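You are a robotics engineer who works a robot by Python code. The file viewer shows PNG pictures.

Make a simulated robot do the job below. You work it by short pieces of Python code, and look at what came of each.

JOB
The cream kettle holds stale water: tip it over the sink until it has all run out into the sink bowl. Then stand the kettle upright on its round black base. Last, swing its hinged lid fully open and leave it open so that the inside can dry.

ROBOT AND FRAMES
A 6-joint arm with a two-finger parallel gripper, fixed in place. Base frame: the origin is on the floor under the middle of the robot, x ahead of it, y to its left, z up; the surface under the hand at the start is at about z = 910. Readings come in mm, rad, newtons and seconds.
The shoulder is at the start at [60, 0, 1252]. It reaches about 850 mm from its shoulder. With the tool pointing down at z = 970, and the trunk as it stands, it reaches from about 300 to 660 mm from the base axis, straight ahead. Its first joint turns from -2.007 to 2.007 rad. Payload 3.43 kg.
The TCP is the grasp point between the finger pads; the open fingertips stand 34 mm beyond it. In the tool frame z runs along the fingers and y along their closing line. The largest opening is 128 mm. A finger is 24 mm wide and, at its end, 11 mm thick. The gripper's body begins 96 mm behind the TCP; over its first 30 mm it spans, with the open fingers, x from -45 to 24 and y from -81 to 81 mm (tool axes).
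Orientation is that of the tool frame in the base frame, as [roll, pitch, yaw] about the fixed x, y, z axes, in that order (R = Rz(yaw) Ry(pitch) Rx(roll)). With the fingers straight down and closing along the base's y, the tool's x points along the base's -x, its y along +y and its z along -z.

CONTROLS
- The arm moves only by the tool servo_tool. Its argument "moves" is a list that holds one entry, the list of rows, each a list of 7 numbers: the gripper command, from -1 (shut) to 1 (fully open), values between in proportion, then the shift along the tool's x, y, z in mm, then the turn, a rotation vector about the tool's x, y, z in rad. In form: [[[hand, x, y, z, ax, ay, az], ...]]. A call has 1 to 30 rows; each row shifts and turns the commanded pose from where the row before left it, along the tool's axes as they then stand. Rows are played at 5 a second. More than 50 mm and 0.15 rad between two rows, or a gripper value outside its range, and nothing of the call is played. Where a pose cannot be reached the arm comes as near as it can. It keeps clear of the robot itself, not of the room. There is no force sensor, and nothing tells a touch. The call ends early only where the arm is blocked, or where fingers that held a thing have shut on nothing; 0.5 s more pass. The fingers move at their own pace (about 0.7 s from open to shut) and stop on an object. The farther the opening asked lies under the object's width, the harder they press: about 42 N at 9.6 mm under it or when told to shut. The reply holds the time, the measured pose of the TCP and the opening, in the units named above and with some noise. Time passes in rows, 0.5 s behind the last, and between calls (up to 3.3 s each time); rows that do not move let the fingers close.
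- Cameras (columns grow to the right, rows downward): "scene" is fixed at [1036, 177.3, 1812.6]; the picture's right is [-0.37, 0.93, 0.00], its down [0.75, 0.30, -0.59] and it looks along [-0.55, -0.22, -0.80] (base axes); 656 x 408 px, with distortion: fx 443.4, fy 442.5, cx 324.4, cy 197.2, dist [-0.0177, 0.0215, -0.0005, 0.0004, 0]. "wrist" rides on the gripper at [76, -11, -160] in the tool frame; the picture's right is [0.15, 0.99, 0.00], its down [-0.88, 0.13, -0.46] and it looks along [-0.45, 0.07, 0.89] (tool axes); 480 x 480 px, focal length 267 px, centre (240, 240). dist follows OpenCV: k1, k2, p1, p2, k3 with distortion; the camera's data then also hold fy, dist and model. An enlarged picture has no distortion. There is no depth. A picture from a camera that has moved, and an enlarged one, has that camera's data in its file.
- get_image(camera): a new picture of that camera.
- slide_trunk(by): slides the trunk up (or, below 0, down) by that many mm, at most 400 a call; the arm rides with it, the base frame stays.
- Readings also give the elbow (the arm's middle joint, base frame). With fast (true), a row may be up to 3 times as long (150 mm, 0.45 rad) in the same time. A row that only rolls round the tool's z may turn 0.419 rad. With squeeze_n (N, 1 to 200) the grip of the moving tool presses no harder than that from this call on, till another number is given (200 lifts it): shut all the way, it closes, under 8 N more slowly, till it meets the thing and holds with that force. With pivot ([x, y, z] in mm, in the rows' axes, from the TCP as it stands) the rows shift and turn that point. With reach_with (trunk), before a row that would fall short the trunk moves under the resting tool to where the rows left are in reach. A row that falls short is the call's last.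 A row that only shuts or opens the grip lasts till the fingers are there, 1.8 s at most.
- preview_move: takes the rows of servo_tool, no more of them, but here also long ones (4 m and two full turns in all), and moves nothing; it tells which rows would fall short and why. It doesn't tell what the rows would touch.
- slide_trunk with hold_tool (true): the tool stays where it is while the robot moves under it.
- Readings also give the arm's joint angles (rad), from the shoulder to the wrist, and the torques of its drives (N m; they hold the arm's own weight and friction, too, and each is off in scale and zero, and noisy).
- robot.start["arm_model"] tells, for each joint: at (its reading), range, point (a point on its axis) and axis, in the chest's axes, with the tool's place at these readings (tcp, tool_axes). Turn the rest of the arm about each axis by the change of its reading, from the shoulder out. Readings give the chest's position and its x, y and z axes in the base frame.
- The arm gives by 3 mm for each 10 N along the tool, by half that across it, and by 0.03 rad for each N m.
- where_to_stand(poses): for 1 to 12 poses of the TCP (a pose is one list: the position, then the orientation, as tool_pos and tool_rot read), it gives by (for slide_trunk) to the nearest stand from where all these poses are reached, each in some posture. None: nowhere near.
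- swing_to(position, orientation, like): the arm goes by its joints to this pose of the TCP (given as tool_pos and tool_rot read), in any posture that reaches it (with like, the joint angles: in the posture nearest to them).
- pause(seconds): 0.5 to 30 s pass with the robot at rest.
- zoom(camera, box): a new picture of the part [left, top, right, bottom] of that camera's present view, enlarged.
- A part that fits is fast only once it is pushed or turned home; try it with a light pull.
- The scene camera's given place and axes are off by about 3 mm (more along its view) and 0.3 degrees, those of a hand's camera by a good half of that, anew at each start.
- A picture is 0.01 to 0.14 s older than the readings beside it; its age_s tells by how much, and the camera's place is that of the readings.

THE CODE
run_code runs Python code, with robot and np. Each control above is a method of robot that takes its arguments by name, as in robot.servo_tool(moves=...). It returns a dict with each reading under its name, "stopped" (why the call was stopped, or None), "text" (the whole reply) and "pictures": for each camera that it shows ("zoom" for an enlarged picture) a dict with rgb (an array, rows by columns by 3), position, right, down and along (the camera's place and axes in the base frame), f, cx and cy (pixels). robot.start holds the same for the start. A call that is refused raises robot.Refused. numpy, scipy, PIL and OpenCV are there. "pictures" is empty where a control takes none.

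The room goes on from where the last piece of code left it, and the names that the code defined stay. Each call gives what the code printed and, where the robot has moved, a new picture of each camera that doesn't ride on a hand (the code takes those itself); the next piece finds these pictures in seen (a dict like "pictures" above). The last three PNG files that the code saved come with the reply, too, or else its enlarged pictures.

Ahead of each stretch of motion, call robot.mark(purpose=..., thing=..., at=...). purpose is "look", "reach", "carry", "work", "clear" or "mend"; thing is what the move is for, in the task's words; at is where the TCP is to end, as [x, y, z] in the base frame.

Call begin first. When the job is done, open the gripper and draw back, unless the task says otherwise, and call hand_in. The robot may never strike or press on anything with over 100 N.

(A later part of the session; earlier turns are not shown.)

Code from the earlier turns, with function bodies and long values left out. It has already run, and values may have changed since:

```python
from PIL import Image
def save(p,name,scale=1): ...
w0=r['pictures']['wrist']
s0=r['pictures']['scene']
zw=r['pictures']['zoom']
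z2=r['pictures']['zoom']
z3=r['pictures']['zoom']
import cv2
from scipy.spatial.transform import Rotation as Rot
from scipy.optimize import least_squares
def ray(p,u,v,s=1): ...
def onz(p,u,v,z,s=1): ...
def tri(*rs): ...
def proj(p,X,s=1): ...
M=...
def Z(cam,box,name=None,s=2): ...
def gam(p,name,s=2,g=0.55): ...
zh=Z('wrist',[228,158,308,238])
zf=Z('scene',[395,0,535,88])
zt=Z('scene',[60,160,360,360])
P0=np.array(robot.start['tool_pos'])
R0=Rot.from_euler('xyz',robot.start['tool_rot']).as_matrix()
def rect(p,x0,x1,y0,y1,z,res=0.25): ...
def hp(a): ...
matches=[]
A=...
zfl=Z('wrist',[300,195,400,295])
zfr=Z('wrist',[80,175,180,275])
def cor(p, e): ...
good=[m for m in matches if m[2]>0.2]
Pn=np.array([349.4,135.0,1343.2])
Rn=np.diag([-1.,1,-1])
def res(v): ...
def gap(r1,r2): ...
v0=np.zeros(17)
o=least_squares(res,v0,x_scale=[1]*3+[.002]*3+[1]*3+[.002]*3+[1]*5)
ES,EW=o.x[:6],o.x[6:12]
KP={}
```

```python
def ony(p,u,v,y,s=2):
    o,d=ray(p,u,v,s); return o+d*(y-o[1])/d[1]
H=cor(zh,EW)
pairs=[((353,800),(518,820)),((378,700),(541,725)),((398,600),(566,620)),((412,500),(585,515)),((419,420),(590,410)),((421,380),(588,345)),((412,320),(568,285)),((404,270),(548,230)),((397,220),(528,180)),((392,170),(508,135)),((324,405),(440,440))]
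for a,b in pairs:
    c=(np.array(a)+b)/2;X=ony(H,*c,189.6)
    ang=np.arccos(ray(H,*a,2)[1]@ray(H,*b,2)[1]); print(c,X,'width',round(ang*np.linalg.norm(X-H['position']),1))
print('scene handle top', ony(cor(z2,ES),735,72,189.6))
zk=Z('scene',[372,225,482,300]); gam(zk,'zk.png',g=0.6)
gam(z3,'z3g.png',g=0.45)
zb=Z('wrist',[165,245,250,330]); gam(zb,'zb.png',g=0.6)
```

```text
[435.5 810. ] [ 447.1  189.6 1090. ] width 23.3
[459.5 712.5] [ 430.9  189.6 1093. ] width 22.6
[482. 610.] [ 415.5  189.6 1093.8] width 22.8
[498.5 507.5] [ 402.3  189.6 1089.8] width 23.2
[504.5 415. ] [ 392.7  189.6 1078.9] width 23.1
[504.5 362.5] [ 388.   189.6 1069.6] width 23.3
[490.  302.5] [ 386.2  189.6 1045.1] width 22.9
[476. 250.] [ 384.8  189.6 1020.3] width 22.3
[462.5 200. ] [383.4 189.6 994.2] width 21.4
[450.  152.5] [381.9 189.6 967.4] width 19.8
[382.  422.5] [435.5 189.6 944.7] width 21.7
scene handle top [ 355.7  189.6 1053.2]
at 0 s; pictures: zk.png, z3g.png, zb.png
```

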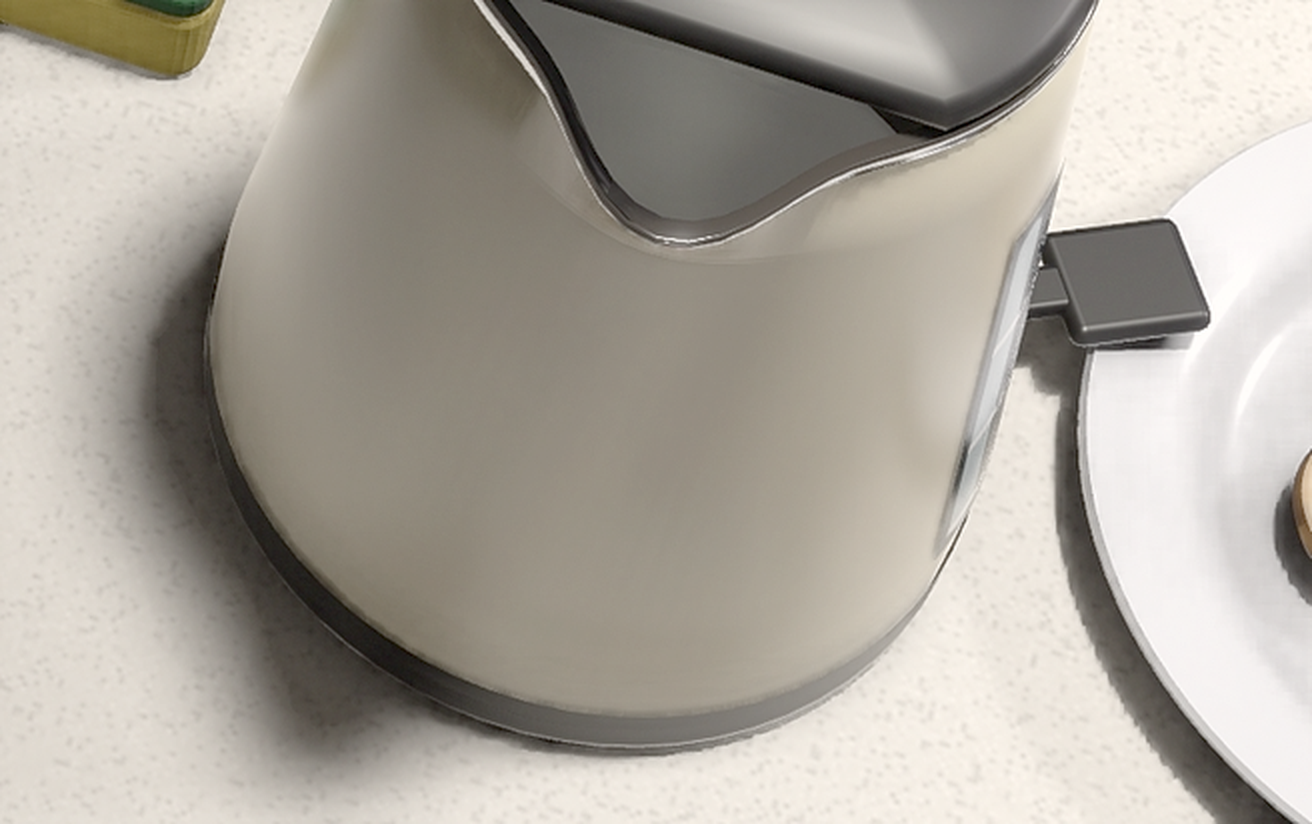

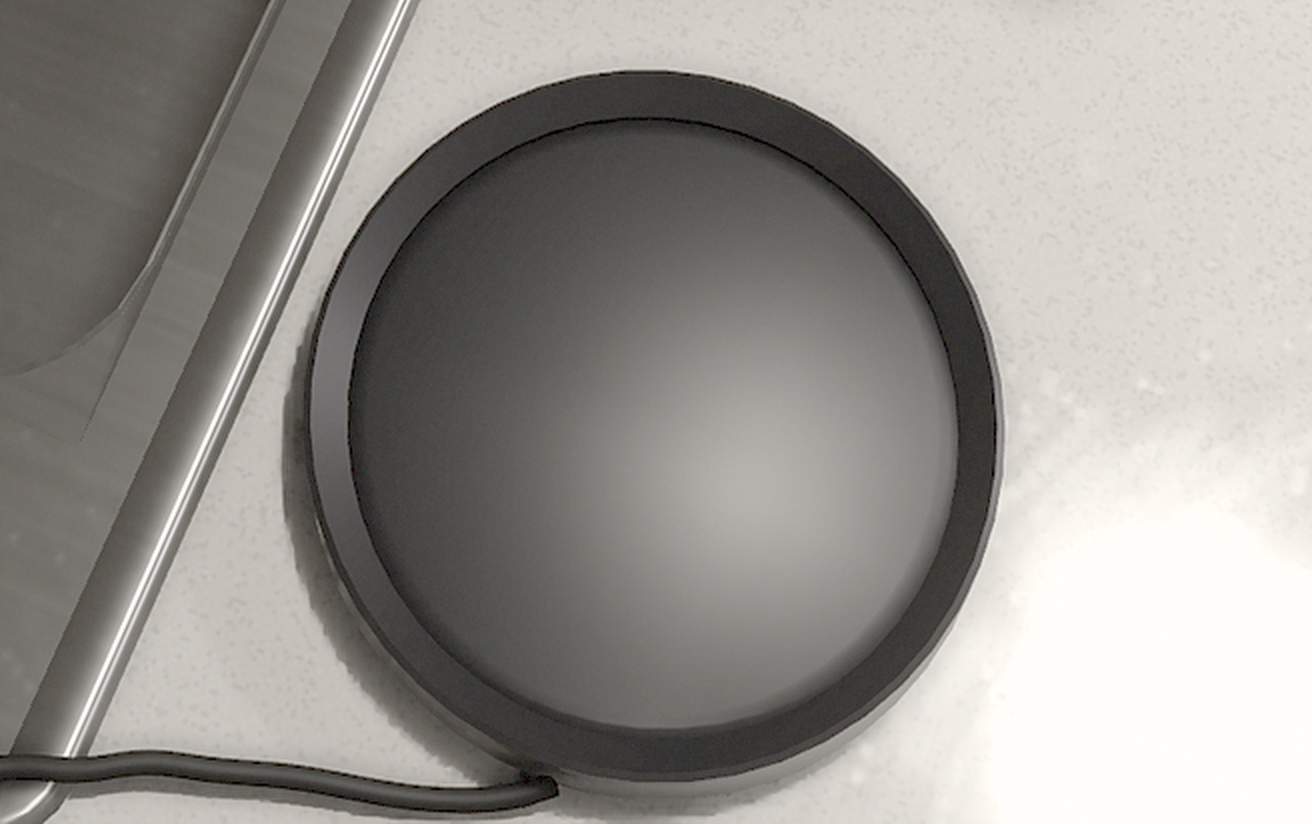

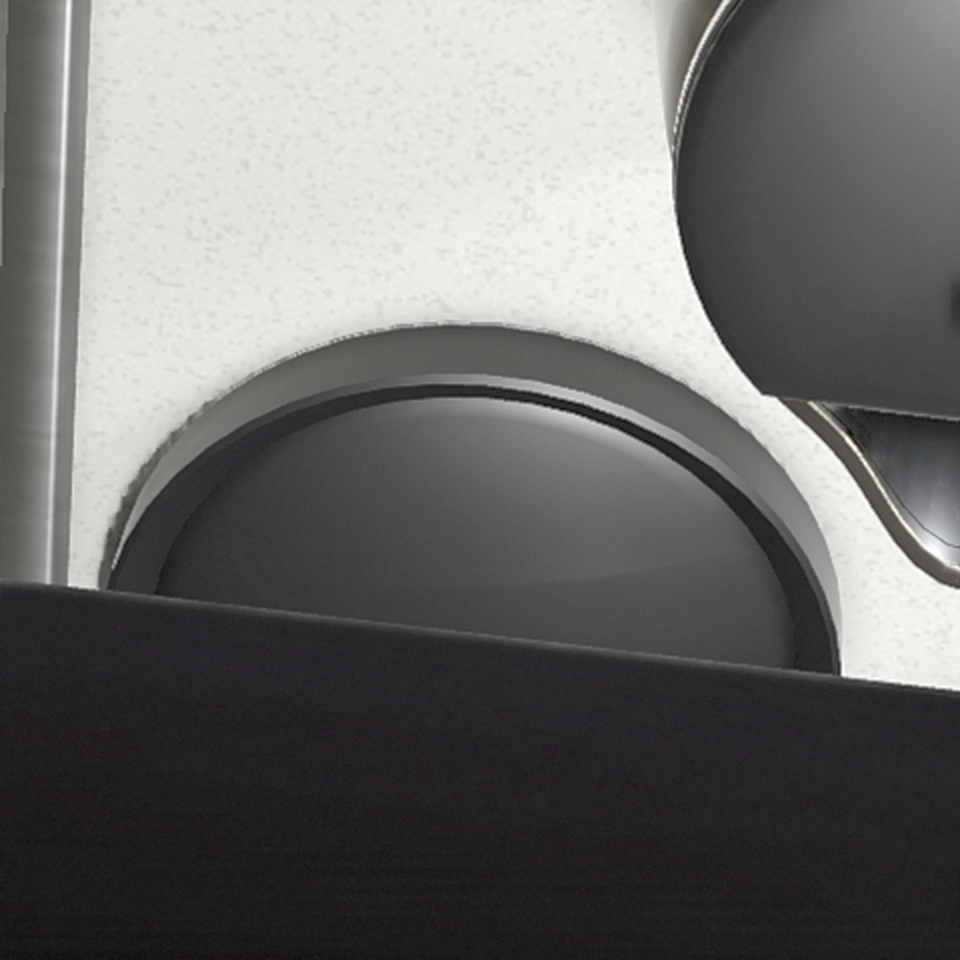

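```python
def fitc(obs,c0,zfix=None):
    def f(v):
        z=v[3] if zfix is None else zfix
        r=[np.hypot(*(onz(p,*uv,z,2)[:2]-v[:2]))-v[2] for p,uvs in obs for uv in uvs]
        return r+[0 if zfix is None else v[3]-zfix]
    o=least_squares(f,c0);return o.x,round(float(np.abs(o.fun).max()),1)
S3=cor(z3,ES);WB=cor(zb,EW);SK=cor(zk,ES);WK=cor(zw,EW);S2=cor(z2,ES)
print('rim top',fitc([(S3,[(645,71),(311,410),(996,430),(670,780),(420,162),(890,178),(900,678),(400,662)]),(WB,[(450,384),(112,585),(835,660),(250,426),(700,468)])],[780,110,90,930]))
print('rim inner',fitc([(S3,[(645,118),(349,410),(958,435),(660,729),(440,197),(870,208),(880,640),(440,643)]),(WB,[(450,396),(157,592),(795,660),(270,440),(690,478)])],[780,110,80,925]))
print('base bottom',fitc([(S3,[(680,797),(800,768),(880,710)]),(WB,[(460,323),(300,354),(650,364),(780,472),(200,416)])],[780,110,90,911],zfix=910.8))
print('kettle foot',fitc([(SK,[(640,748),(450,710),(300,603),(800,714),(900,635),(240,500)]),(WK,[(370,238),(280,260),(220,302)])],[510,190,80,912]))
print('kettle band',fitc([(SK,[(640,716),(450,677),(300,565),(800,686),(900,617),(240,470)]),(WK,[(370,247),(280,270),(220,312)])],[510,190,80,920]))
print('lid',fitc([(S2,[(590,205),(352,400),(918,470),(420,262),(830,285),(860,612)]),(WK,[(192,700),(622,700),(300,550),(560,575),(215,795),(580,815)])],[510,190,60,1110]))
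ST=cor(zt,ES);SS=cor(s0,ES)
for k,uv in {'i near R':(560,22),'i near L':(1100,198),'i L':(1140,290),'i L2':(945,700),'i far L':(800,765),'i far R':(400,598),'i R':(250,340),'tap':(435,722)}.items(): print(k,onz(ST,*uv,913,2))
for k,uv in {'nozzle':(537,212),'arc1':(480,100),'arc2':(400,88),'arc3':(280,200)}.items(): print(k,ony(ST,*uv,-258))
print('drain',tri(ray(ST,706,521,2),ray(cor(zfr,EW),150,470,2)))
for z in (1000,1040,1080): print('cup rim',fitc([(SS,[(950,715),(1020,663),(1098,745),(1075,690),(965,675),(990,775)])],[720,400,50,z],zfix=z))
```

```text
rim top (array([772.1, 104.3,  88.4, 933.9]), 1.6)
rim inner (array([770.5, 104.4,  78.4, 926.7]), 1.0)
base bottom (array([771.5, 104.2,  89. , 910.8]), 0.6)
kettle foot (array([509.2, 190.6,  77.6, 912.2]), 0.9)
kettle band (array([509.2, 189.6,  77.8, 926.2]), 0.4)
lid (array([ 508.5,  189.9,   58.4, 1109.5]), 1.2)
i near R [ 460.7 -457.9  913. ]
i near L [459.7 -80.2 913. ]
i L [511.2 -33.9 913. ]
i L2 [771.7 -35.3 913. ]
i far L [827.5 -87.4 913. ]
i far R [ 828.3 -321.   913. ]
i R [ 730.3 -492.5  913. ]
tap [ 876.2 -266.2  913. ]
nozzle [ 696.1 -258.  1121.7]
arc1 [ 698.1 -258.  1207.3]
arc2 [ 729.7 -258.  1252.5]
arc3 [ 796.5 -258.  1265. ]
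drain (array([ 670.6, -271.8,  734.4]), [3.1, 3.1])
cup rim (array([ 697.1,  390.6,   60.9, 1000. ]), 4.0)
cup rim (array([ 713.7,  379.7,   57.9, 1040. ]), 3.8)
cup rim (array([ 730.2,  368.9,   54.8, 1080. ]), 3.6)
at 0 s; pictures: none, as the robot has not moved
```

```python
AM=robot.start['arm_model'];idx=[0,1,3,4,5,6]
q_at=np.array(AM['at'])[idx];RG=np.array(AM['range'])[idx];PT=np.array(AM['point'])[idx];AX=np.array(AM['axis'])[idx];AX/=np.linalg.norm(AX,axis=1)[:,None]
def fk(q,cz=1252,full=False):
    R=np.eye(3);t=np.zeros(3);pts=[]
    for i in range(6):
        pts.append(R@PT[i]+t+[0,0,cz])
        Ri=Rot.from_rotvec(AX[i]*(q[i]-q_at[i])).as_matrix()
        t=t+R@(PT[i]-Ri@PT[i]);R=R@Ri
    P=R@np.array(AM['tcp'])+t+[0,0,cz];Rt=R@np.array(AM['tool_axes']).T
    return (P,Rt,pts) if full else (P,Rt)
def ik(P,R,q0,cz=1252):
    def f(q):
        p,r=fk(q,cz);return np.r_[(p-P)/200,Rot.from_matrix(R.T@r).as_rotvec()]
    o=least_squares(f,q0,method='lm');return o.x,np.linalg.norm(o.fun)*200
Rz=lambda a:Rot.from_euler('z',a,degrees=True).as_matrix()
Ry=lambda a:Rot.from_euler('y',a,degrees=True).as_matrix()
DOWN=np.diag([-1.,1,-1])
K0=np.array([509.,190.2,911.]);psi0=0.4
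SP=np.array([79.,0,193.])
def grasp(t): return np.array([-123.,0,114.]),Ry(-t)@DOWN
o_,d_=ray(SK,880,118,2)
for s in np.arange(850,1100,1.):
    X=o_+d_*s-K0
    if np.hypot(*X[:2])>75-(X[2]-15)*19/180 and X[2]<185: print('water edge',X);break
for t in (5,):
  Gp,GR=grasp(t)
  for sx,sy,sz in [(560,-120,1020),(560,-120,1080),(580,-150,1050)]:
    for psi in (-90,-105,-120,-135):
      for cz in (1252,1170,1050):
        q=q_at.copy();out=[]
        for th in (20,50,80,100,115):
            RK=Rz(psi)@Ry(th);K=np.array([sx,sy,sz+max(0,90-th)*1.3])-RK@SP
            q,e=ik(K+RK@Gp,RK@GR,q,cz)
        print(t,(sx,sy,sz),psi,cz,np.degrees(q).round(),round(e),fk(q,cz,True)[2][4].round())
```

```text
water edge [-60.6  39.3  43.1]
5 (560, -120, 1020) -90 1252 [ 37.  93.  13. 104. 126.  86.] 18 [ 534. -361. 1152.]
5 (560, -120, 1020) -90 1170 [ 37.  85.  13. 109. 125.  95.] 13 [ 542. -363. 1149.]
5 (560, -120, 1020) -90 1050 [ 37.  74.  13. 116. 120. 107.] 17 [ 536. -360. 1143.]
5 (560, -120, 1020) -105 1252 [ 40.  75.  49.  94. 121.  61.] 0 [ 495. -361. 1151.]
5 (560, -120, 1020) -105 1170 [ 40.  65.  54.  97. 121.  68.] 0 [ 495. -361. 1151.]
5 (560, -120, 1020) -105 1050 [ 40.  55.  49. 105. 118.  84.] 0 [ 495. -361. 1151.]
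5 (560, -120, 1020) -120 1252 [ 42.  63.  77.  95. 113.  44.] 0 [ 435. -336. 1151.]
5 (560, -120, 1020) -120 1170 [ 42.  52.  80.  98. 112.  52.] 0 [ 435. -336. 1151.]
5 (560, -120, 1020) -120 1050 [ 42. 104. -50. 113.  87. 128.] 0 [ 435. -336. 1151.]
5 (560, -120, 1020) -135 1252 [ 43. 139. -70. 108.  81. 110.] 0 [ 383. -297. 1151.]
5 (560, -120, 1020) -135 1170 [ 43. 130. -73. 106.  77. 121.] 0 [ 383. -297. 1151.]
5 (560, -120, 1020) -135 1050 [ 43. 113. -70. 102.  74. 135.] 0 [ 383. -297. 1151.]
5 (560, -120, 1080) -90 1252 [ 37.  87.  13. 108. 126.  92.] 13 [ 541. -363. 1209.]
5 (560, -120, 1080) -90 1170 [ 37.  80.  13. 113. 123. 101.] 13 [ 541. -363. 1207.]
5 (560, -120, 1080) -90 1050 [ 37.  69.  13. 120. 116. 113.] 25 [ 526. -355. 1196.]
5 (560, -120, 1080) -105 1252 [ 40.  67.  54.  96. 121.  65.] 0 [ 495. -361. 1211.]
5 (560, -120, 1080) -105 1170 [ 40.  59.  54. 101. 120.  75.] 0 [ 495. -361. 1211.]
5 (560, -120, 1080) -105 1050 [ 40.  54.  40. 110. 114.  95.] 0 [ 495. -361. 1211.]
5 (560, -120, 1080) -120 1252 [ 42.  54.  80.  97. 112.  49.] 0 [ 435. -336. 1211.]
5 (560, -120, 1080) -120 1170 [ 42.  45.  80. 101. 111.  59.] 0 [ 435. -336. 1211.]
5 (560, -120, 1080) -120 1050 [ 42.  36.  71. 106. 107.  77.] 0 [ 435. -336. 1211.]
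5 (560, -120, 1080) -135 1252 [ 43. 132. -73. 106.  78. 118.] 0 [ 383. -297. 1211.]
5 (560, -120, 1080) -135 1170 [ 43. 122. -73. 104.  75. 129.] 0 [ 383. -297. 1211.]
5 (560, -120, 1080) -135 1050 [ 43. 103. -65. 101.  73. 140.] 0 [ 383. -297. 1211.]
5 (580, -150, 1050) -90 1252 [ 39.  90.  13. 106. 123.  90.] 39 [ 525. -379. 1180.]
5 (580, -150, 1050) -90 1170 [ 39.  83.  13. 112. 121.  99.] 35 [ 530. -380. 1173.]
5 (580, -150, 1050) -90 1050 [ 39.  73.  13. 119. 115. 110.] 43 [ 522. -373. 1160.]
5 (580, -150, 1050) -105 1252 [ 41.  90.  13. 106. 118.  85.] 0 [ 515. -391. 1181.]
5 (580, -150, 1050) -105 1170 [ 41.  76.  26. 107. 118.  87.] 0 [ 515. -391. 1181.]
5 (580, -150, 1050) -105 1050 [ 41.  71.  13. 114. 111. 105.] 7 [ 507. -386. 1178.]
5 (580, -150, 1050) -120 1252 [ 43. 117. -38. 112.  98. 105.] 0 [ 455. -366. 1181.]
5 (580, -150, 1050) -120 1170 [ 43.  55.  67. 101. 111.  62.] 0 [ 455. -366. 1181.]
5 (580, -150, 1050) -120 1050 [ 43.  46.  60. 106. 107.  79.] 0 [ 455. -366. 1181.]
5 (580, -150, 1050) -135 1252 [ 44. 130. -62. 108.  81. 110.] 0 [ 403. -327. 1181.]
5 (580, -150, 1050) -135 1170 [ 44. 121. -63. 106.  78. 121.] 0 [ 403. -327. 1181.]
5 (580, -150, 1050) -135 1050 [ 44. 104. -58. 104.  75. 132.] 0 [ 403. -327. 1181.]
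at 0 s; pictures: none, as the robot has not moved
```

```python
from scipy.interpolate import PchipInterpolator, CubicSpline
def ikb(P,R,q0,cz=1252):
    def f(q):
        p,r=fk(q,cz);return np.r_[(p-P)/200,Rot.from_matrix(R.T@r).as_rotvec()]
    lo=RG[:,0].copy();lo[2]=0.24
    o=least_squares(f,np.clip(q0,lo+1e-4,RG[:,1]-1e-4),bounds=(lo,RG[:,1]));return o.x,np.linalg.norm(o.fun)*200
Gp,GR=grasp(5)
def kpose(k):
    RK=Rz(k[3])@Ry(k[4]);return np.array(k[:3])-RK@SP,RK
def tpose(k):
    K,RK=kpose(k);return K+RK@Gp,RK@GR
a=np.linspace(0,2*np.pi,36)
KPTS=np.vstack([np.c_[r*np.cos(a),r*np.sin(a),0*a+z] for r,z in((78,0),(78,20),(70,100),(60,195))]+[[SP],[[-72,102,23]],[[-53,113,23]],[[12,0,225]],[[-138,0,50]],[[-133,0,170]]])
keys=np.array([[588,190.7,1104,.4,0],[588,190.7,1160,.4,0],[595,40,1175,-35,0],[590,-105,1170,-72,6],[590,-135,1115,-105,45],[590,-140,1030,-120,75],[590,-140,1010,-124,95],[590,-140,1010,-127,115]])
f=PchipInterpolator(np.arange(len(keys)),keys);q=q_at.copy()
for s in np.arange(0,7.01,.5):
    k=f(s);P,R=tpose(k);q,e=ikb(P,R,q);K,RK=kpose(k);W=KPTS@RK.T+K;pts=fk(q,1252,True)[2]
    print(k.round(),P.round(),np.degrees(q).round(),round(e),'low',W[W[:,2].argmin()].round(),'tap',np.hypot(W[:,0]-690,W[:,1]+266).min().round(),'wrist',pts[4].round())
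B0=np.array([771.3,104.3,926.5])
for psi in (-20,-10,0,8):
    RK=Rz(psi);q,e=ikb(B0+[0,0,30]+RK@Gp,RK@GR,q_at);print(psi,np.degrees(q).round(),round(e))
```

```text
[ 588.  191. 1104.    0.    0.] [ 386.  189. 1025.] [-32.  25. 120.  -5.  30.  36.] 0 low [587. 191. 911.] tap 413.0 wrist [ 364.  189. 1275.]
[ 588.  191. 1139.    0.    0.] [ 386.  189. 1060.] [-32.  20. 120.  -4.  36.  35.] 0 low [587. 191. 946.] tap 413.0 wrist [ 364.  189. 1310.]
[ 588.  191. 1160.    0.    0.] [ 386.  189. 1081.] [-32.  17. 119.  -4.  40.  35.] 0 low [587. 191. 967.] tap 413.0 wrist [ 364.  189. 1331.]
[ 592.  134. 1170.  -13.    0.] [ 395.  178. 1091.] [-30.  17. 117.  -5.  43.  47.] 0 low [591. 134. 977.] tap 375.0 wrist [ 373.  183. 1341.]
[ 595.   40. 1175.  -35.    0.] [ 430.  156. 1096.] [-26.  21. 110.  -6.  47.  65.] 0 low [594.  41. 982.] tap 308.0 wrist [ 412.  168. 1346.]
[ 592.  -45. 1174.  -54.    2.] [ 471.  120. 1101.] [-18.  26. 101.  -4.  52.  74.] 0 low [589. -39. 981.] tap 242.0 wrist [ 463.  131. 1351.]
[ 590. -105. 1170.  -72.    6.] [ 525.   94. 1113.] [-11.  34.  85.   1.  61.  82.] 0 low [583. -85. 978.] tap 190.0 wrist [ 527.   90. 1364.]
[ 590. -125. 1150.  -90.   23.] [ 591.   92. 1154.] [-2. 44. 62. 18. 74. 87.] 0 low [590. -50. 972.] tap 173.0 wrist [ 591.   16. 1394.]
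[ 590. -135. 1115. -105.   45.] [ 641.   57. 1202.] [10. 48. 54. 41. 78. 86.] 0 low [626.  -2. 979.] tap 153.0 wrist [ 600.  -99. 1394.]
[ 590. -139. 1068. -114.   61.] [ 658.   13. 1207.] [19. 49. 62. 59. 74. 75.] 0 low [660.  16. 976.] tap 133.0 wrist [ 573. -177. 1347.]
[ 590. -140. 1030. -120.   75.] [ 654.  -29. 1205.] [26. 50. 70. 74. 77. 62.] 0 low [683.  22. 981.] tap 118.0 wrist [ 536. -233. 1291.]
[ 590. -140. 1016. -122.   86.] [ 641.  -60. 1211.] [31. 53. 73. 83. 83. 54.] 0 low [ 693.   23. 1002.] tap 108.0 wrist [ 508. -269. 1253.]
[ 590. -140. 1010. -124.   95.] [ 624.  -89. 1218.] [35. 56. 75. 89. 91. 49.] 0 low [ 590. -140. 1010.] tap 101.0 wrist [ 484. -297. 1218.]
[ 590. -140. 1010. -126.  105.] [ 604. -120. 1226.] [39. 60. 75. 95. 99. 46.] 0 low [ 590. -140. 1010.] tap 97.0 wrist [ 460. -321. 1182.]
[ 590. -140. 1010. -127.  115.] [ 582. -151. 1226.] [ 42.  65.  74. 100. 108.  44.] 0 low [ 590. -140. 1010.] tap 96.0 wrist [ 440. -339. 1141.]
-20 [-15.  69.  28.  -3.  79.  35.] 0
-10 [-13.  63.  40.  -2.  72.  23.] 0
0 [-10.  60.  46.  -1.  69.  11.] 0
8 [-8. 59. 47. -0. 69.  0.] 0
at 0 s; pictures: none, as the robot has not moved
```

```python
CMD=[Pn.copy(),Rn.copy(),1.0]
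LOG=[]
gw=lambda w: w/64.-1
def mkrows(poses):
    P,R=CMD[0],CMD[1];rows=[]
    for p,r,g in poses:
        rows.append([float(g)]+[float(x) for x in R.T@(p-P)]+[float(x) for x in Rot.from_matrix(R.T@r).as_rotvec()]);P,R=p,r
    return rows
def meas(r): return np.array(r['tool_pos']),Rot.from_euler('xyz',r['tool_rot']).as_matrix()
def report(r):
    P,R=meas(r);LOG.append(r)
    print('t',r['time'],'stopped',r['stopped'],'P',P,'dP',P-CMD[0],'dR deg',np.degrees(Rot.from_matrix(R@CMD[1].T).as_rotvec()),'w',r['gripper_width'],'q',np.degrees(r['joint angles']),'tau',r['joint torques'])
def play(poses,**kw):
    assert len(poses)<=30
    rows=mkrows(poses)
    r=robot.servo_tool(moves=[rows],**kw)
    CMD[:]=[np.array(poses[-1][0]),np.array(poses[-1][1]),poses[-1][2]]
    report(r);return r
ease=lambda n:[(1-np.cos(np.pi*(i+1)/n))/2 for i in range(n)]
def slerp(Ra,Rb,s): return Ra@Rot.from_rotvec(s*Rot.from_matrix(Ra.T@Rb).as_rotvec()).as_matrix()
def line(P,R,g,n):
    return [(CMD[0]+(P-CMD[0])*s,slerp(CMD[1],R,s),CMD[2]+(g-CMD[2])*s) for s in ease(n)]
Pg,Rg=tpose(keys[0]);Ppre=Pg-125*Rg[:,2]
robot.mark(purpose='reach',thing='cream kettle',at=Pg.tolist())
r=play(line(Ppre,Rg,gw(60),8));print(r['text'])
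w1=robot.get_image(camera='wrist')['pictures']['wrist'];gam(w1,'w1.png',g=0.7)
zh1=Z('wrist',[170,140,330,300]);gam(zh1,'zh1.png')
```

```text
t 2.1 stopped None P [ 374.9  189.9 1148.9] dP [-0.2  0.7 -0.6] dR deg [-0.1  0.1 -0. ] w 59.9 q [-32.9   8.6   0.  115.7  -3.4  51.8  34.5] tau [0.67, -10.76, 0.45, -7.08, 0.04, -0.14, -0.03]
time: 2.1
tool_pos: [374.9, 189.9, 1148.9]
tool_rot: [-3.14, 0.085, -3.135]
gripper_width: 59.9
joint angles: [-0.574, 0.15, 0.0, 2.019, -0.059, 0.904, 0.602]
joint torques: [0.67, -10.76, 0.45, -7.08, 0.04, -0.14, -0.03]
elbow: [126.4, 42.3, 1539.9]
joints allow a turn about the tool's z of: [2.269, -3.491]
trunk travel left (down, up): [-932.0, 58.0]
chest position: [-0.4, -0.5, 1253.0]
chest axes: [[1.0, 0.0, 0.0001], [0.0, 1.0, 0.0], [-0.0001, 0.0, 1.0]]
at 2 s; pictures: scene, w1.png, zh1.png
```

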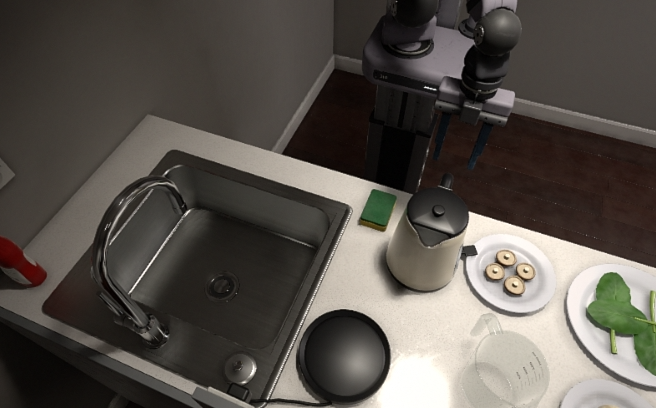

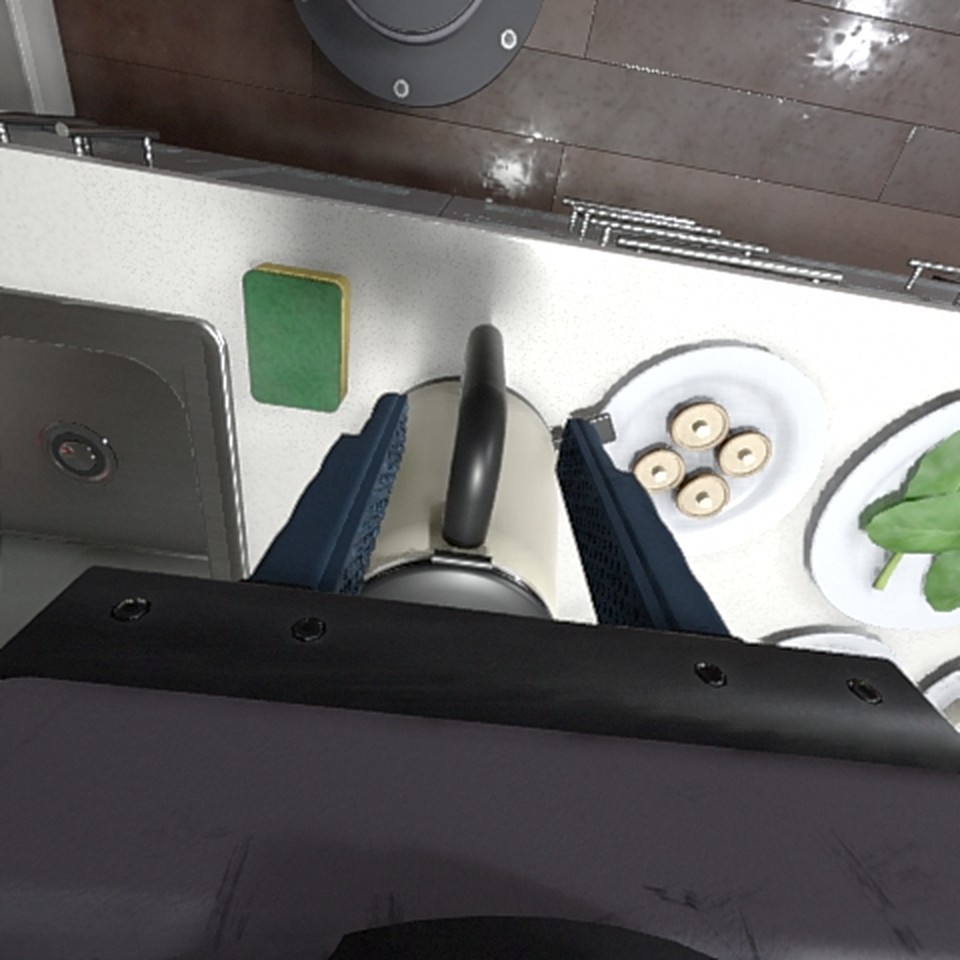

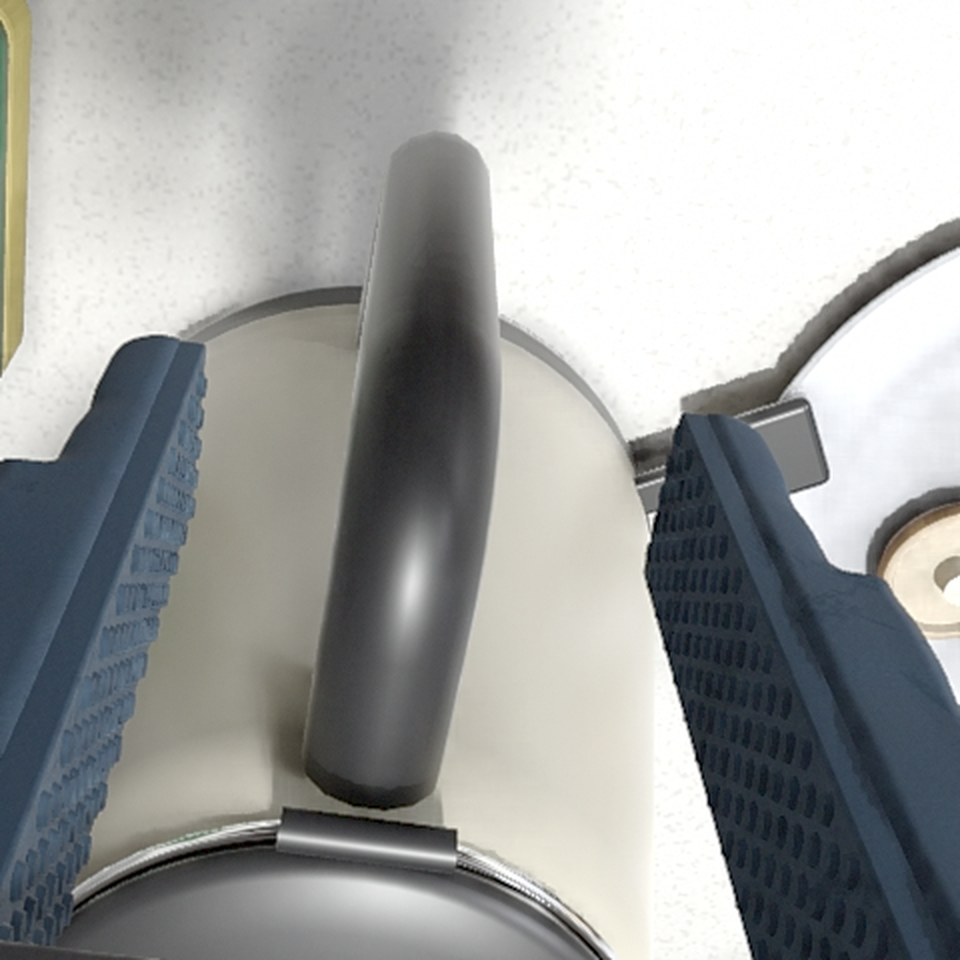

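```python
H1=cor(zh1,EW)
print(H1['position'])
print('hingeR',tri(ray(H1,280,828,2),ray(H,348,856,2),ray(S2,639,195,2)))
print('hingeL',tri(ray(H1,457,850,2),ray(H,552,884,2),ray(S2,766,229,2)))
print('sw',tri(ray(H1,807,399,2),ray(H,921,488,2),ray(S2,966,732,2)))
print('handle low outer',tri(ray(H1,440,132,2),ray(H,457,111,2)))
print('foot',fitc([(SK,[(640,748),(450,710),(300,603),(800,714),(900,635),(240,500)]),(H1,[(340,286),(250,302),(195,330),(520,327),(590,385),(625,432)])],[510,190,80,912]))
def overlay(p,sets,name,s=2,g=0.6):
    a=(255*(p['rgb']/255.)**g).astype(np.uint8);a=cv2.resize(a,None,fx=s,fy=s,interpolation=cv2.INTER_CUBIC)
    for X,c in sets:
        for u,v in proj(p,X,s):
            if abs(u)<1e4 and abs(v)<1e4: cv2.circle(a,(int(round(u)),int(round(v))),1,c,-1)
    Image.fromarray(a).save(name)
HC=np.array([[447,1090],[431,1093],[415.5,1093.8],[402,1089.8],[392.7,1079],[388,1069.6],[386.2,1045],[384.8,1020],[383.4,994],[382,967]])
a=np.linspace(0,2*np.pi,50)
X=np.vstack([np.c_[x+11.5*np.cos(a),189.6+11.5*np.sin(a),0*a+z] for x,z in HC])
overlay(H1,[(X,(255,0,0))],'o.png')
```

```text
[ 283.4  177.  1301.4]
hingeR (array([ 447.3,  176.9, 1108.1]), [1.2, 0.9, 0.4])
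hingeL (array([ 446.8,  204.7, 1108.7]), [1.3, 0.9, 0.6])
sw (array([435.8, 292.5, 932.7]), [1.3, 0.9, 0.5])
handle low outer (array([377.2, 190.9, 957.7]), [0.4, 0.4])
foot (array([508.3, 191.4,  78. , 911.3]), 1.2)
at 2 s; pictures: o.png
```

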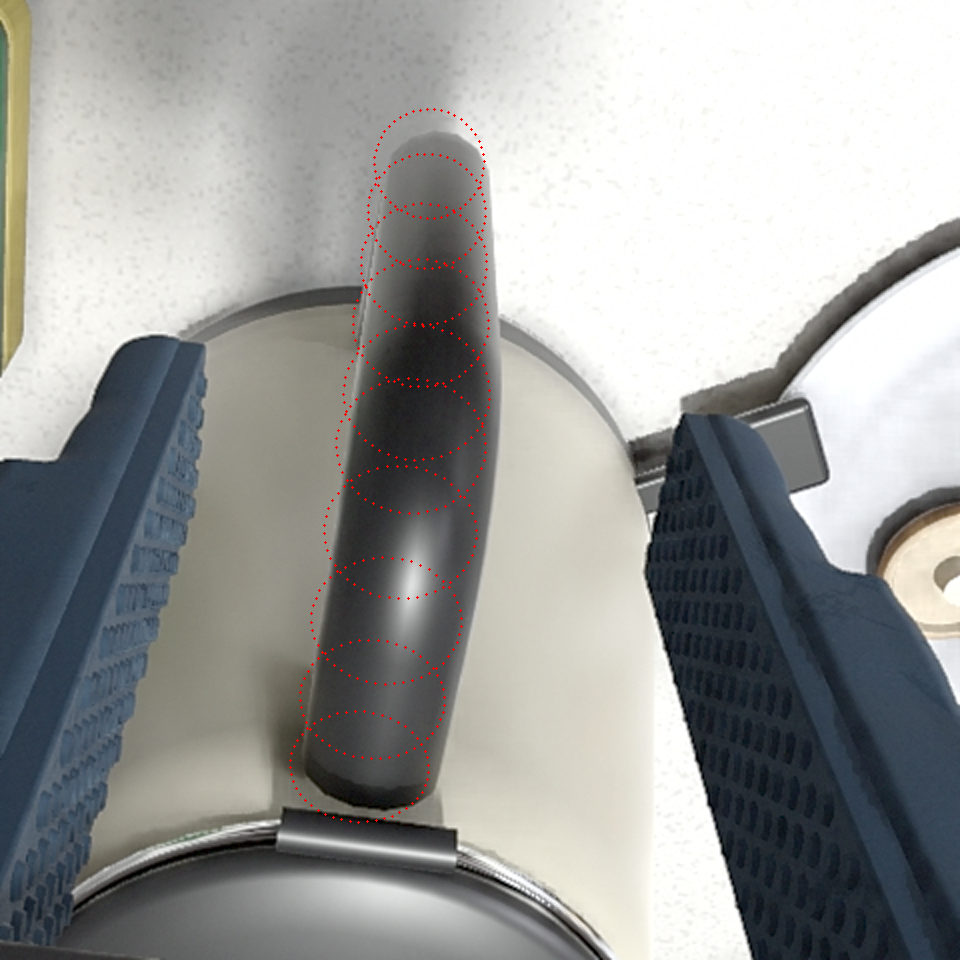

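```python
K0=np.array([508.6,191.0,911.]);psi0=0.2
Gp=np.array([-120.3,0,109.]);GR=Ry(-5)@DOWN
Pg,Rg=K0+Rz(psi0)@Gp,Rz(psi0)@GR
robot.mark(purpose='reach',thing='cream kettle',at=Pg.tolist())
r=play(line(Pg,Rg,gw(45),6)+[(Pg,Rg,-1),(Pg,Rg,-1)])
w2=robot.get_image(camera='wrist')['pictures']['wrist'];gam(w2,'w2.png',g=0.7)
zg=Z('scene',[350,130,530,300]);gam(zg,'zg.png',g=0.7)
```

```text
t 4.5 stopped None P [ 386.7  190.1 1020.1] dP [-1.6 -0.5  0.1] dR deg [-0.1  0.1  0.2] w 23.6 q [-31.9  26.2   0.  120.1  -5.4  29.5  36.2] tau [0.02, -13.42, 0.48, -5.55, 0.06, -0.04, -0.1]
at 4 s; pictures: scene, w2.png, zg.png
```

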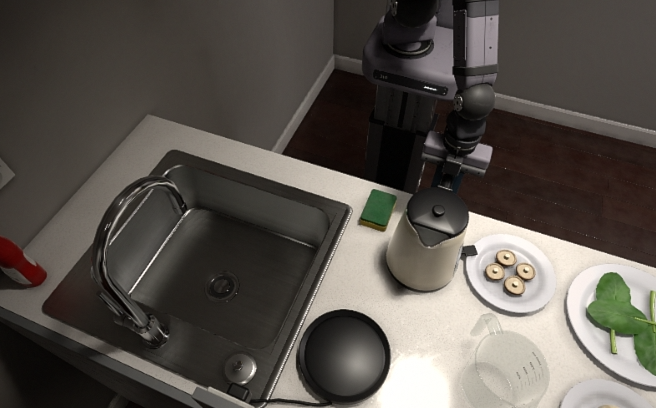

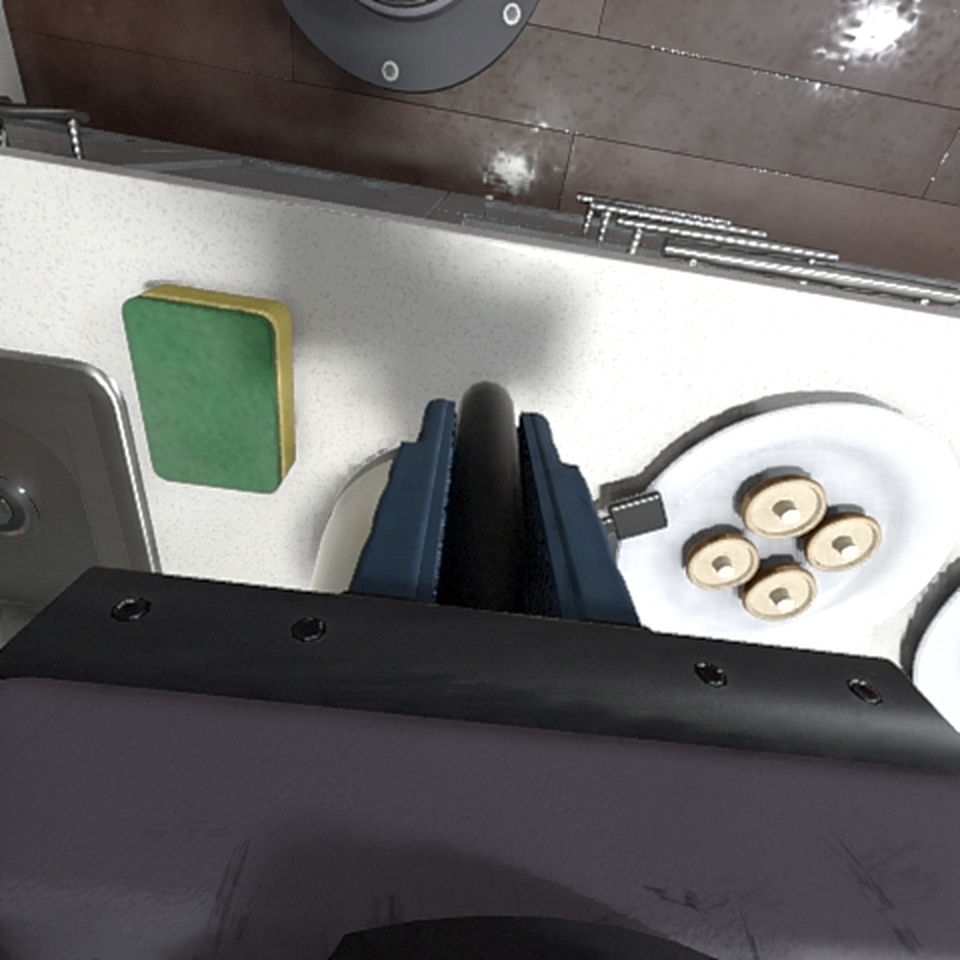

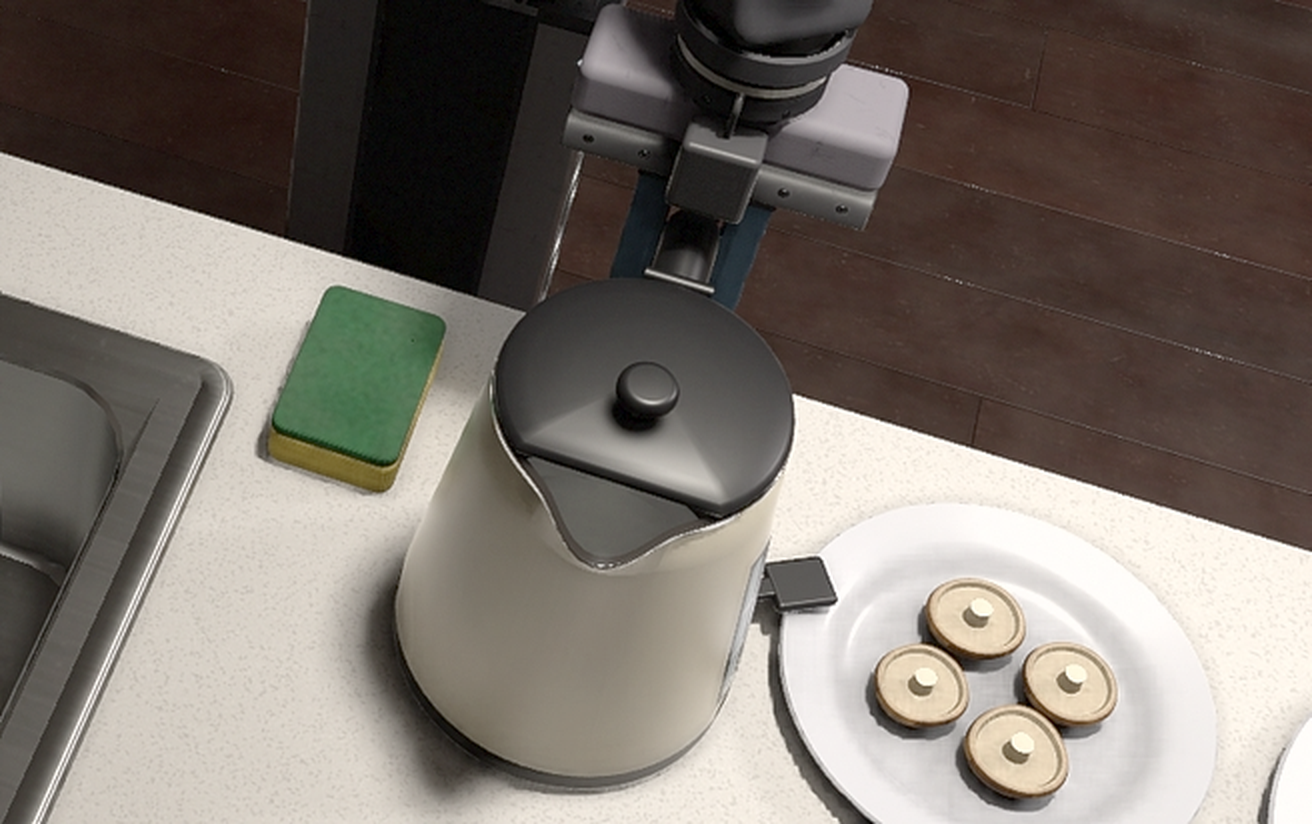

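```python
zr0=Z('wrist',[145,150,345,350])
robot.mark(purpose='carry',thing='cream kettle',at=(Pg+[0,0,55]).tolist())
r=play(line(Pg+[0,0,55],Rg,-1,5))
zr1=Z('wrist',[145,150,345,350])
save({'rgb':np.hstack([zr0['rgb'],zr1['rgb']])},'cmp.png',1.5)
zg1=Z('scene',[350,120,530,290]);gam(zg1,'zg.png',g=0.7)
```

```text
t 5.7 stopped None P [ 387.1  189.2 1074.4] dP [-1.2 -1.4 -0.6] dR deg [-0.2  0.4  0. ] w 23.6 q [-31.7  18.7   0.  118.1  -4.   39.4  34.4] tau [-0.07, -16.84, 0.34, -10.08, -0.14, -0.11, -0.06]
at 6 s; pictures: scene, cmp.png, zg.png
```

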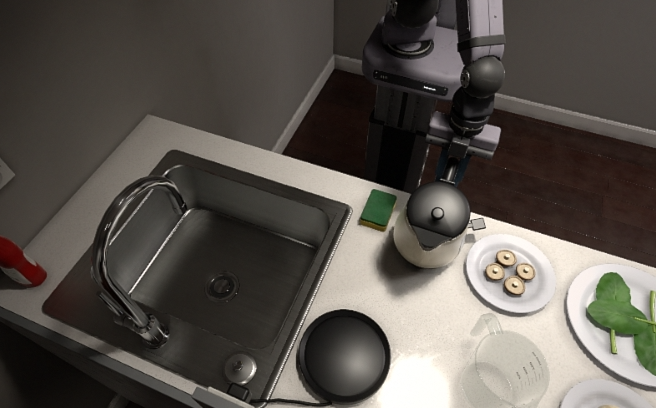

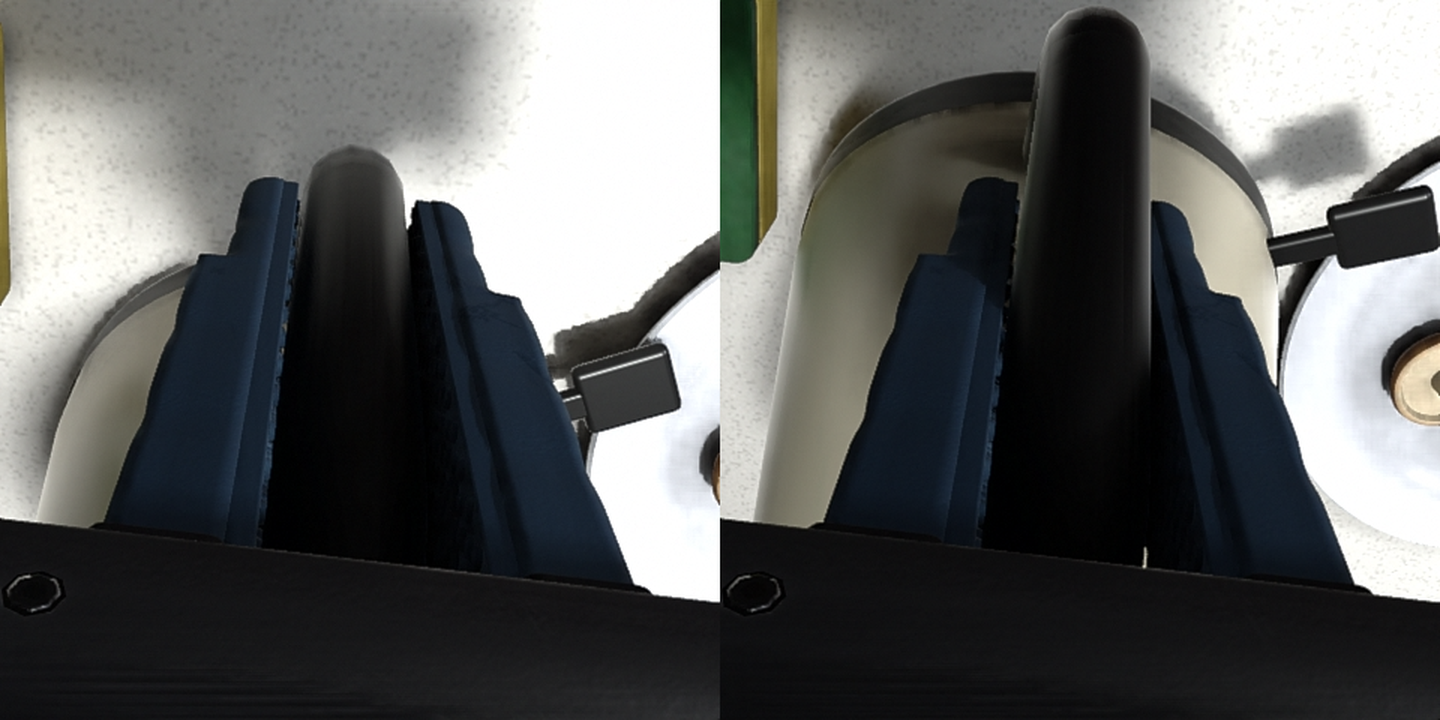

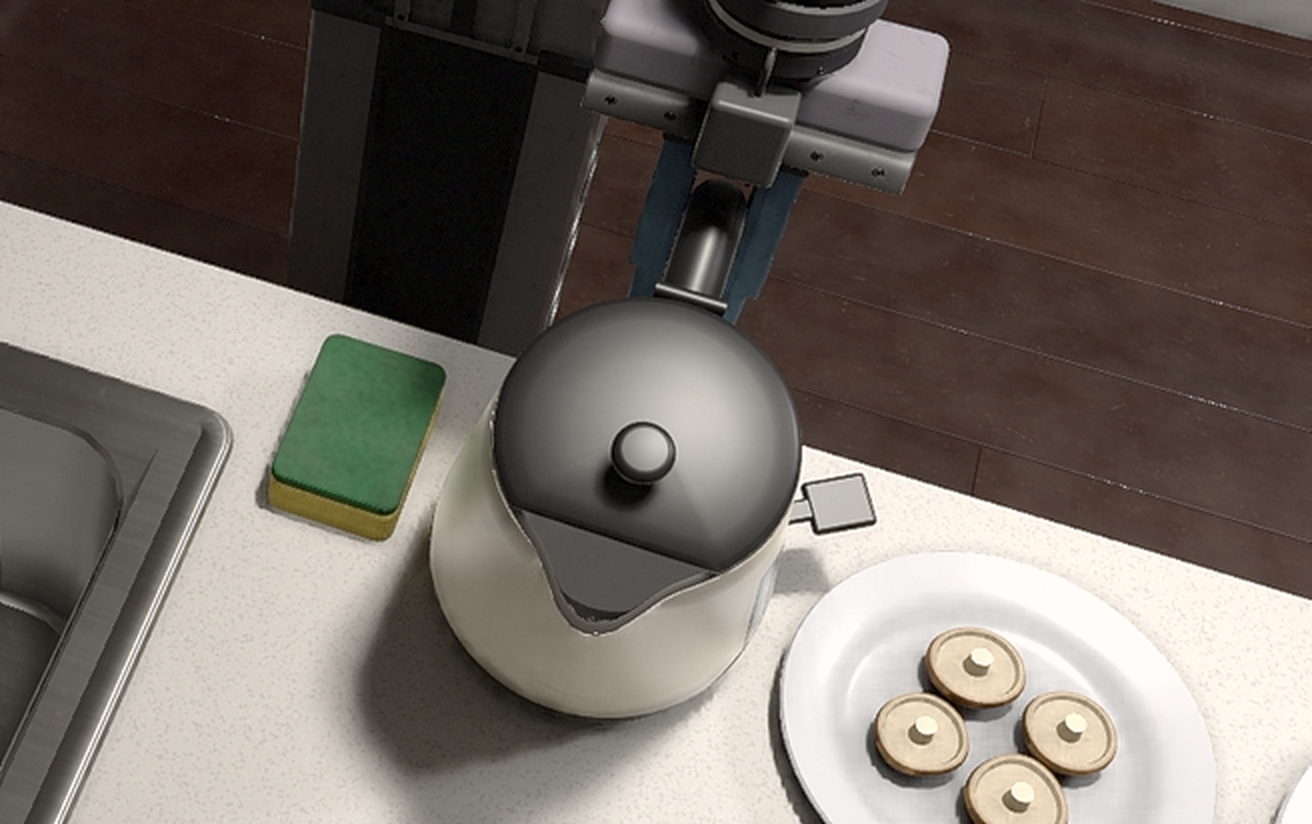

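```python
KL={k:v-np.array([509,190.2,911.]) for k,v in KP.items()}
def fitk(obs,x0,circ=()):
    def f(v):
        R=Rot.from_rotvec(v[3:]).as_matrix();r=[]
        for p,d in obs:
            for k,uv in d.items():
                o,dd=ray(p,*uv,2);r+=list(np.cross(v[:3]+R@KL[k]-o,dd))
        for p,z,rad,uvs in circ:
            for uv in uvs:
                o,dd=ray(p,*uv,2);o=R.T@(o-v[:3]);dd=R.T@dd;X=o+dd*(z-o[2])/dd[2];r.append(np.hypot(*X[:2])-rad)
        return r
    o=least_squares(f,x0,x_scale=[1,1,1,.01,.01,.01]);R=Rot.from_rotvec(o.x[3:]).as_matrix()
    print('K',o.x[:3],'yaw,tip,roll',Rot.from_matrix(R).as_euler('ZYX',degrees=True),'maxres',np.abs(o.fun).max().round(1))
    return o.x[:3],R
Ka,Ra=fitk([(cor(zg,ES),{'knobtop':(647,383),'hingeR':(647,271),'hingeL':(714,290),'spout':(602,568),'lidcR':(521,453),'lidcL':(722,516),'sw1':(820,557),'sw2':(767,563),'sw3':(837,598)})],[509,190,911,0,0,0])
Kb,Rb=fitk([(cor(zg1,ES),{'knobtop':(644,450),'hingeR':(657,289),'hingeL':(726,307),'spout':(593,634),'lidcR':(516,508),'lidcL':(723,574),'sw1':(864,473),'sw2':(803,484),'sw3':(876,521)})],[480,190,930,0,.3,0])
def pivot(Ka,Ra,Pa,Ta,Kb,Rb,Pb,Tb):
    ka,ra=Ta.T@(Ka-Pa),Ta.T@Ra;kb,rb=Tb.T@(Kb-Pb),Tb.T@Rb
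    D=rb@ra.T;t=kb-D@ka;A=(np.eye(3)-D)[np.ix_([0,2],[0,2])]
    print('turn',np.degrees(Rot.from_matrix(D).as_rotvec()),'pivot tool x,z',np.linalg.solve(A,t[[0,2]]))
pivot(Ka,Ra,*meas(LOG[-2]),Kb,Rb,*meas(LOG[-1]))
W=KPTS@Rb.T+Kb;print(W[W[:,2].argmin()])
for l in [robot.start]+LOG: print(l['joint angles'],l['joint torques'])
```

```text
K [510.1 190.6 912.3] yaw,tip,roll [ 0.3 -0.1 -0. ] maxres 0.6
K [452.6 188.9 935.9] yaw,tip,roll [ 0.2 18.8 -0.4] maxres 1.1
turn [ 0.2 18.6 -0.2] pivot tool x,z [ -6.1 -51.6]
[526.4 189.2 910.7]
[-0.436, -0.058, 0.0, 1.599, 0.0, 1.6, 0.436] [0.02, -8.02, 0.41, -8.23, -0.02, 0.05, 0.0]
[-0.574, 0.15, 0.0, 2.019, -0.059, 0.904, 0.602] [0.67, -10.76, 0.45, -7.08, 0.04, -0.14, -0.03]
[-0.557, 0.457, 0.0, 2.096, -0.094, 0.515, 0.632] [0.02, -13.42, 0.48, -5.55, 0.06, -0.04, -0.1]
[-0.553, 0.326, 0.0, 2.061, -0.07, 0.688, 0.6] [-0.07, -16.84, 0.34, -10.08, -0.14, -0.11, -0.06]
at 6 s; pictures: none, as the robot has not moved
```

```python
zs=Z('scene',[385,200,495,270]);gam(zs,'zs.png',g=0.55)
w3=robot.get_image(camera='wrist')['pictures']['wrist'];gam(w3,'w3.png',g=0.5)
print(LOG[-1]['text'])
```

```text
time: 5.7
tool_pos: [387.1, 189.2, 1074.4]
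tool_rot: [-3.138, 0.081, -3.137]
gripper_width: 23.6
joint angles: [-0.553, 0.326, 0.0, 2.061, -0.07, 0.688, 0.6]
joint torques: [-0.07, -16.84, 0.34, -10.08, -0.14, -0.11, -0.06]
elbow: [170.8, 66.5, 1522.2]
joints allow a turn about the tool's z of: [2.269, -3.491]
trunk travel left (down, up): [-932.0, 58.0]
chest position: [1.3, -0.9, 1252.0]
chest axes: [[1.0, 0.0, -0.0006], [0.0, 1.0, -0.0003], [0.0006, 0.0003, 1.0]]
at 6 s; pictures: zs.png, w3.png
```

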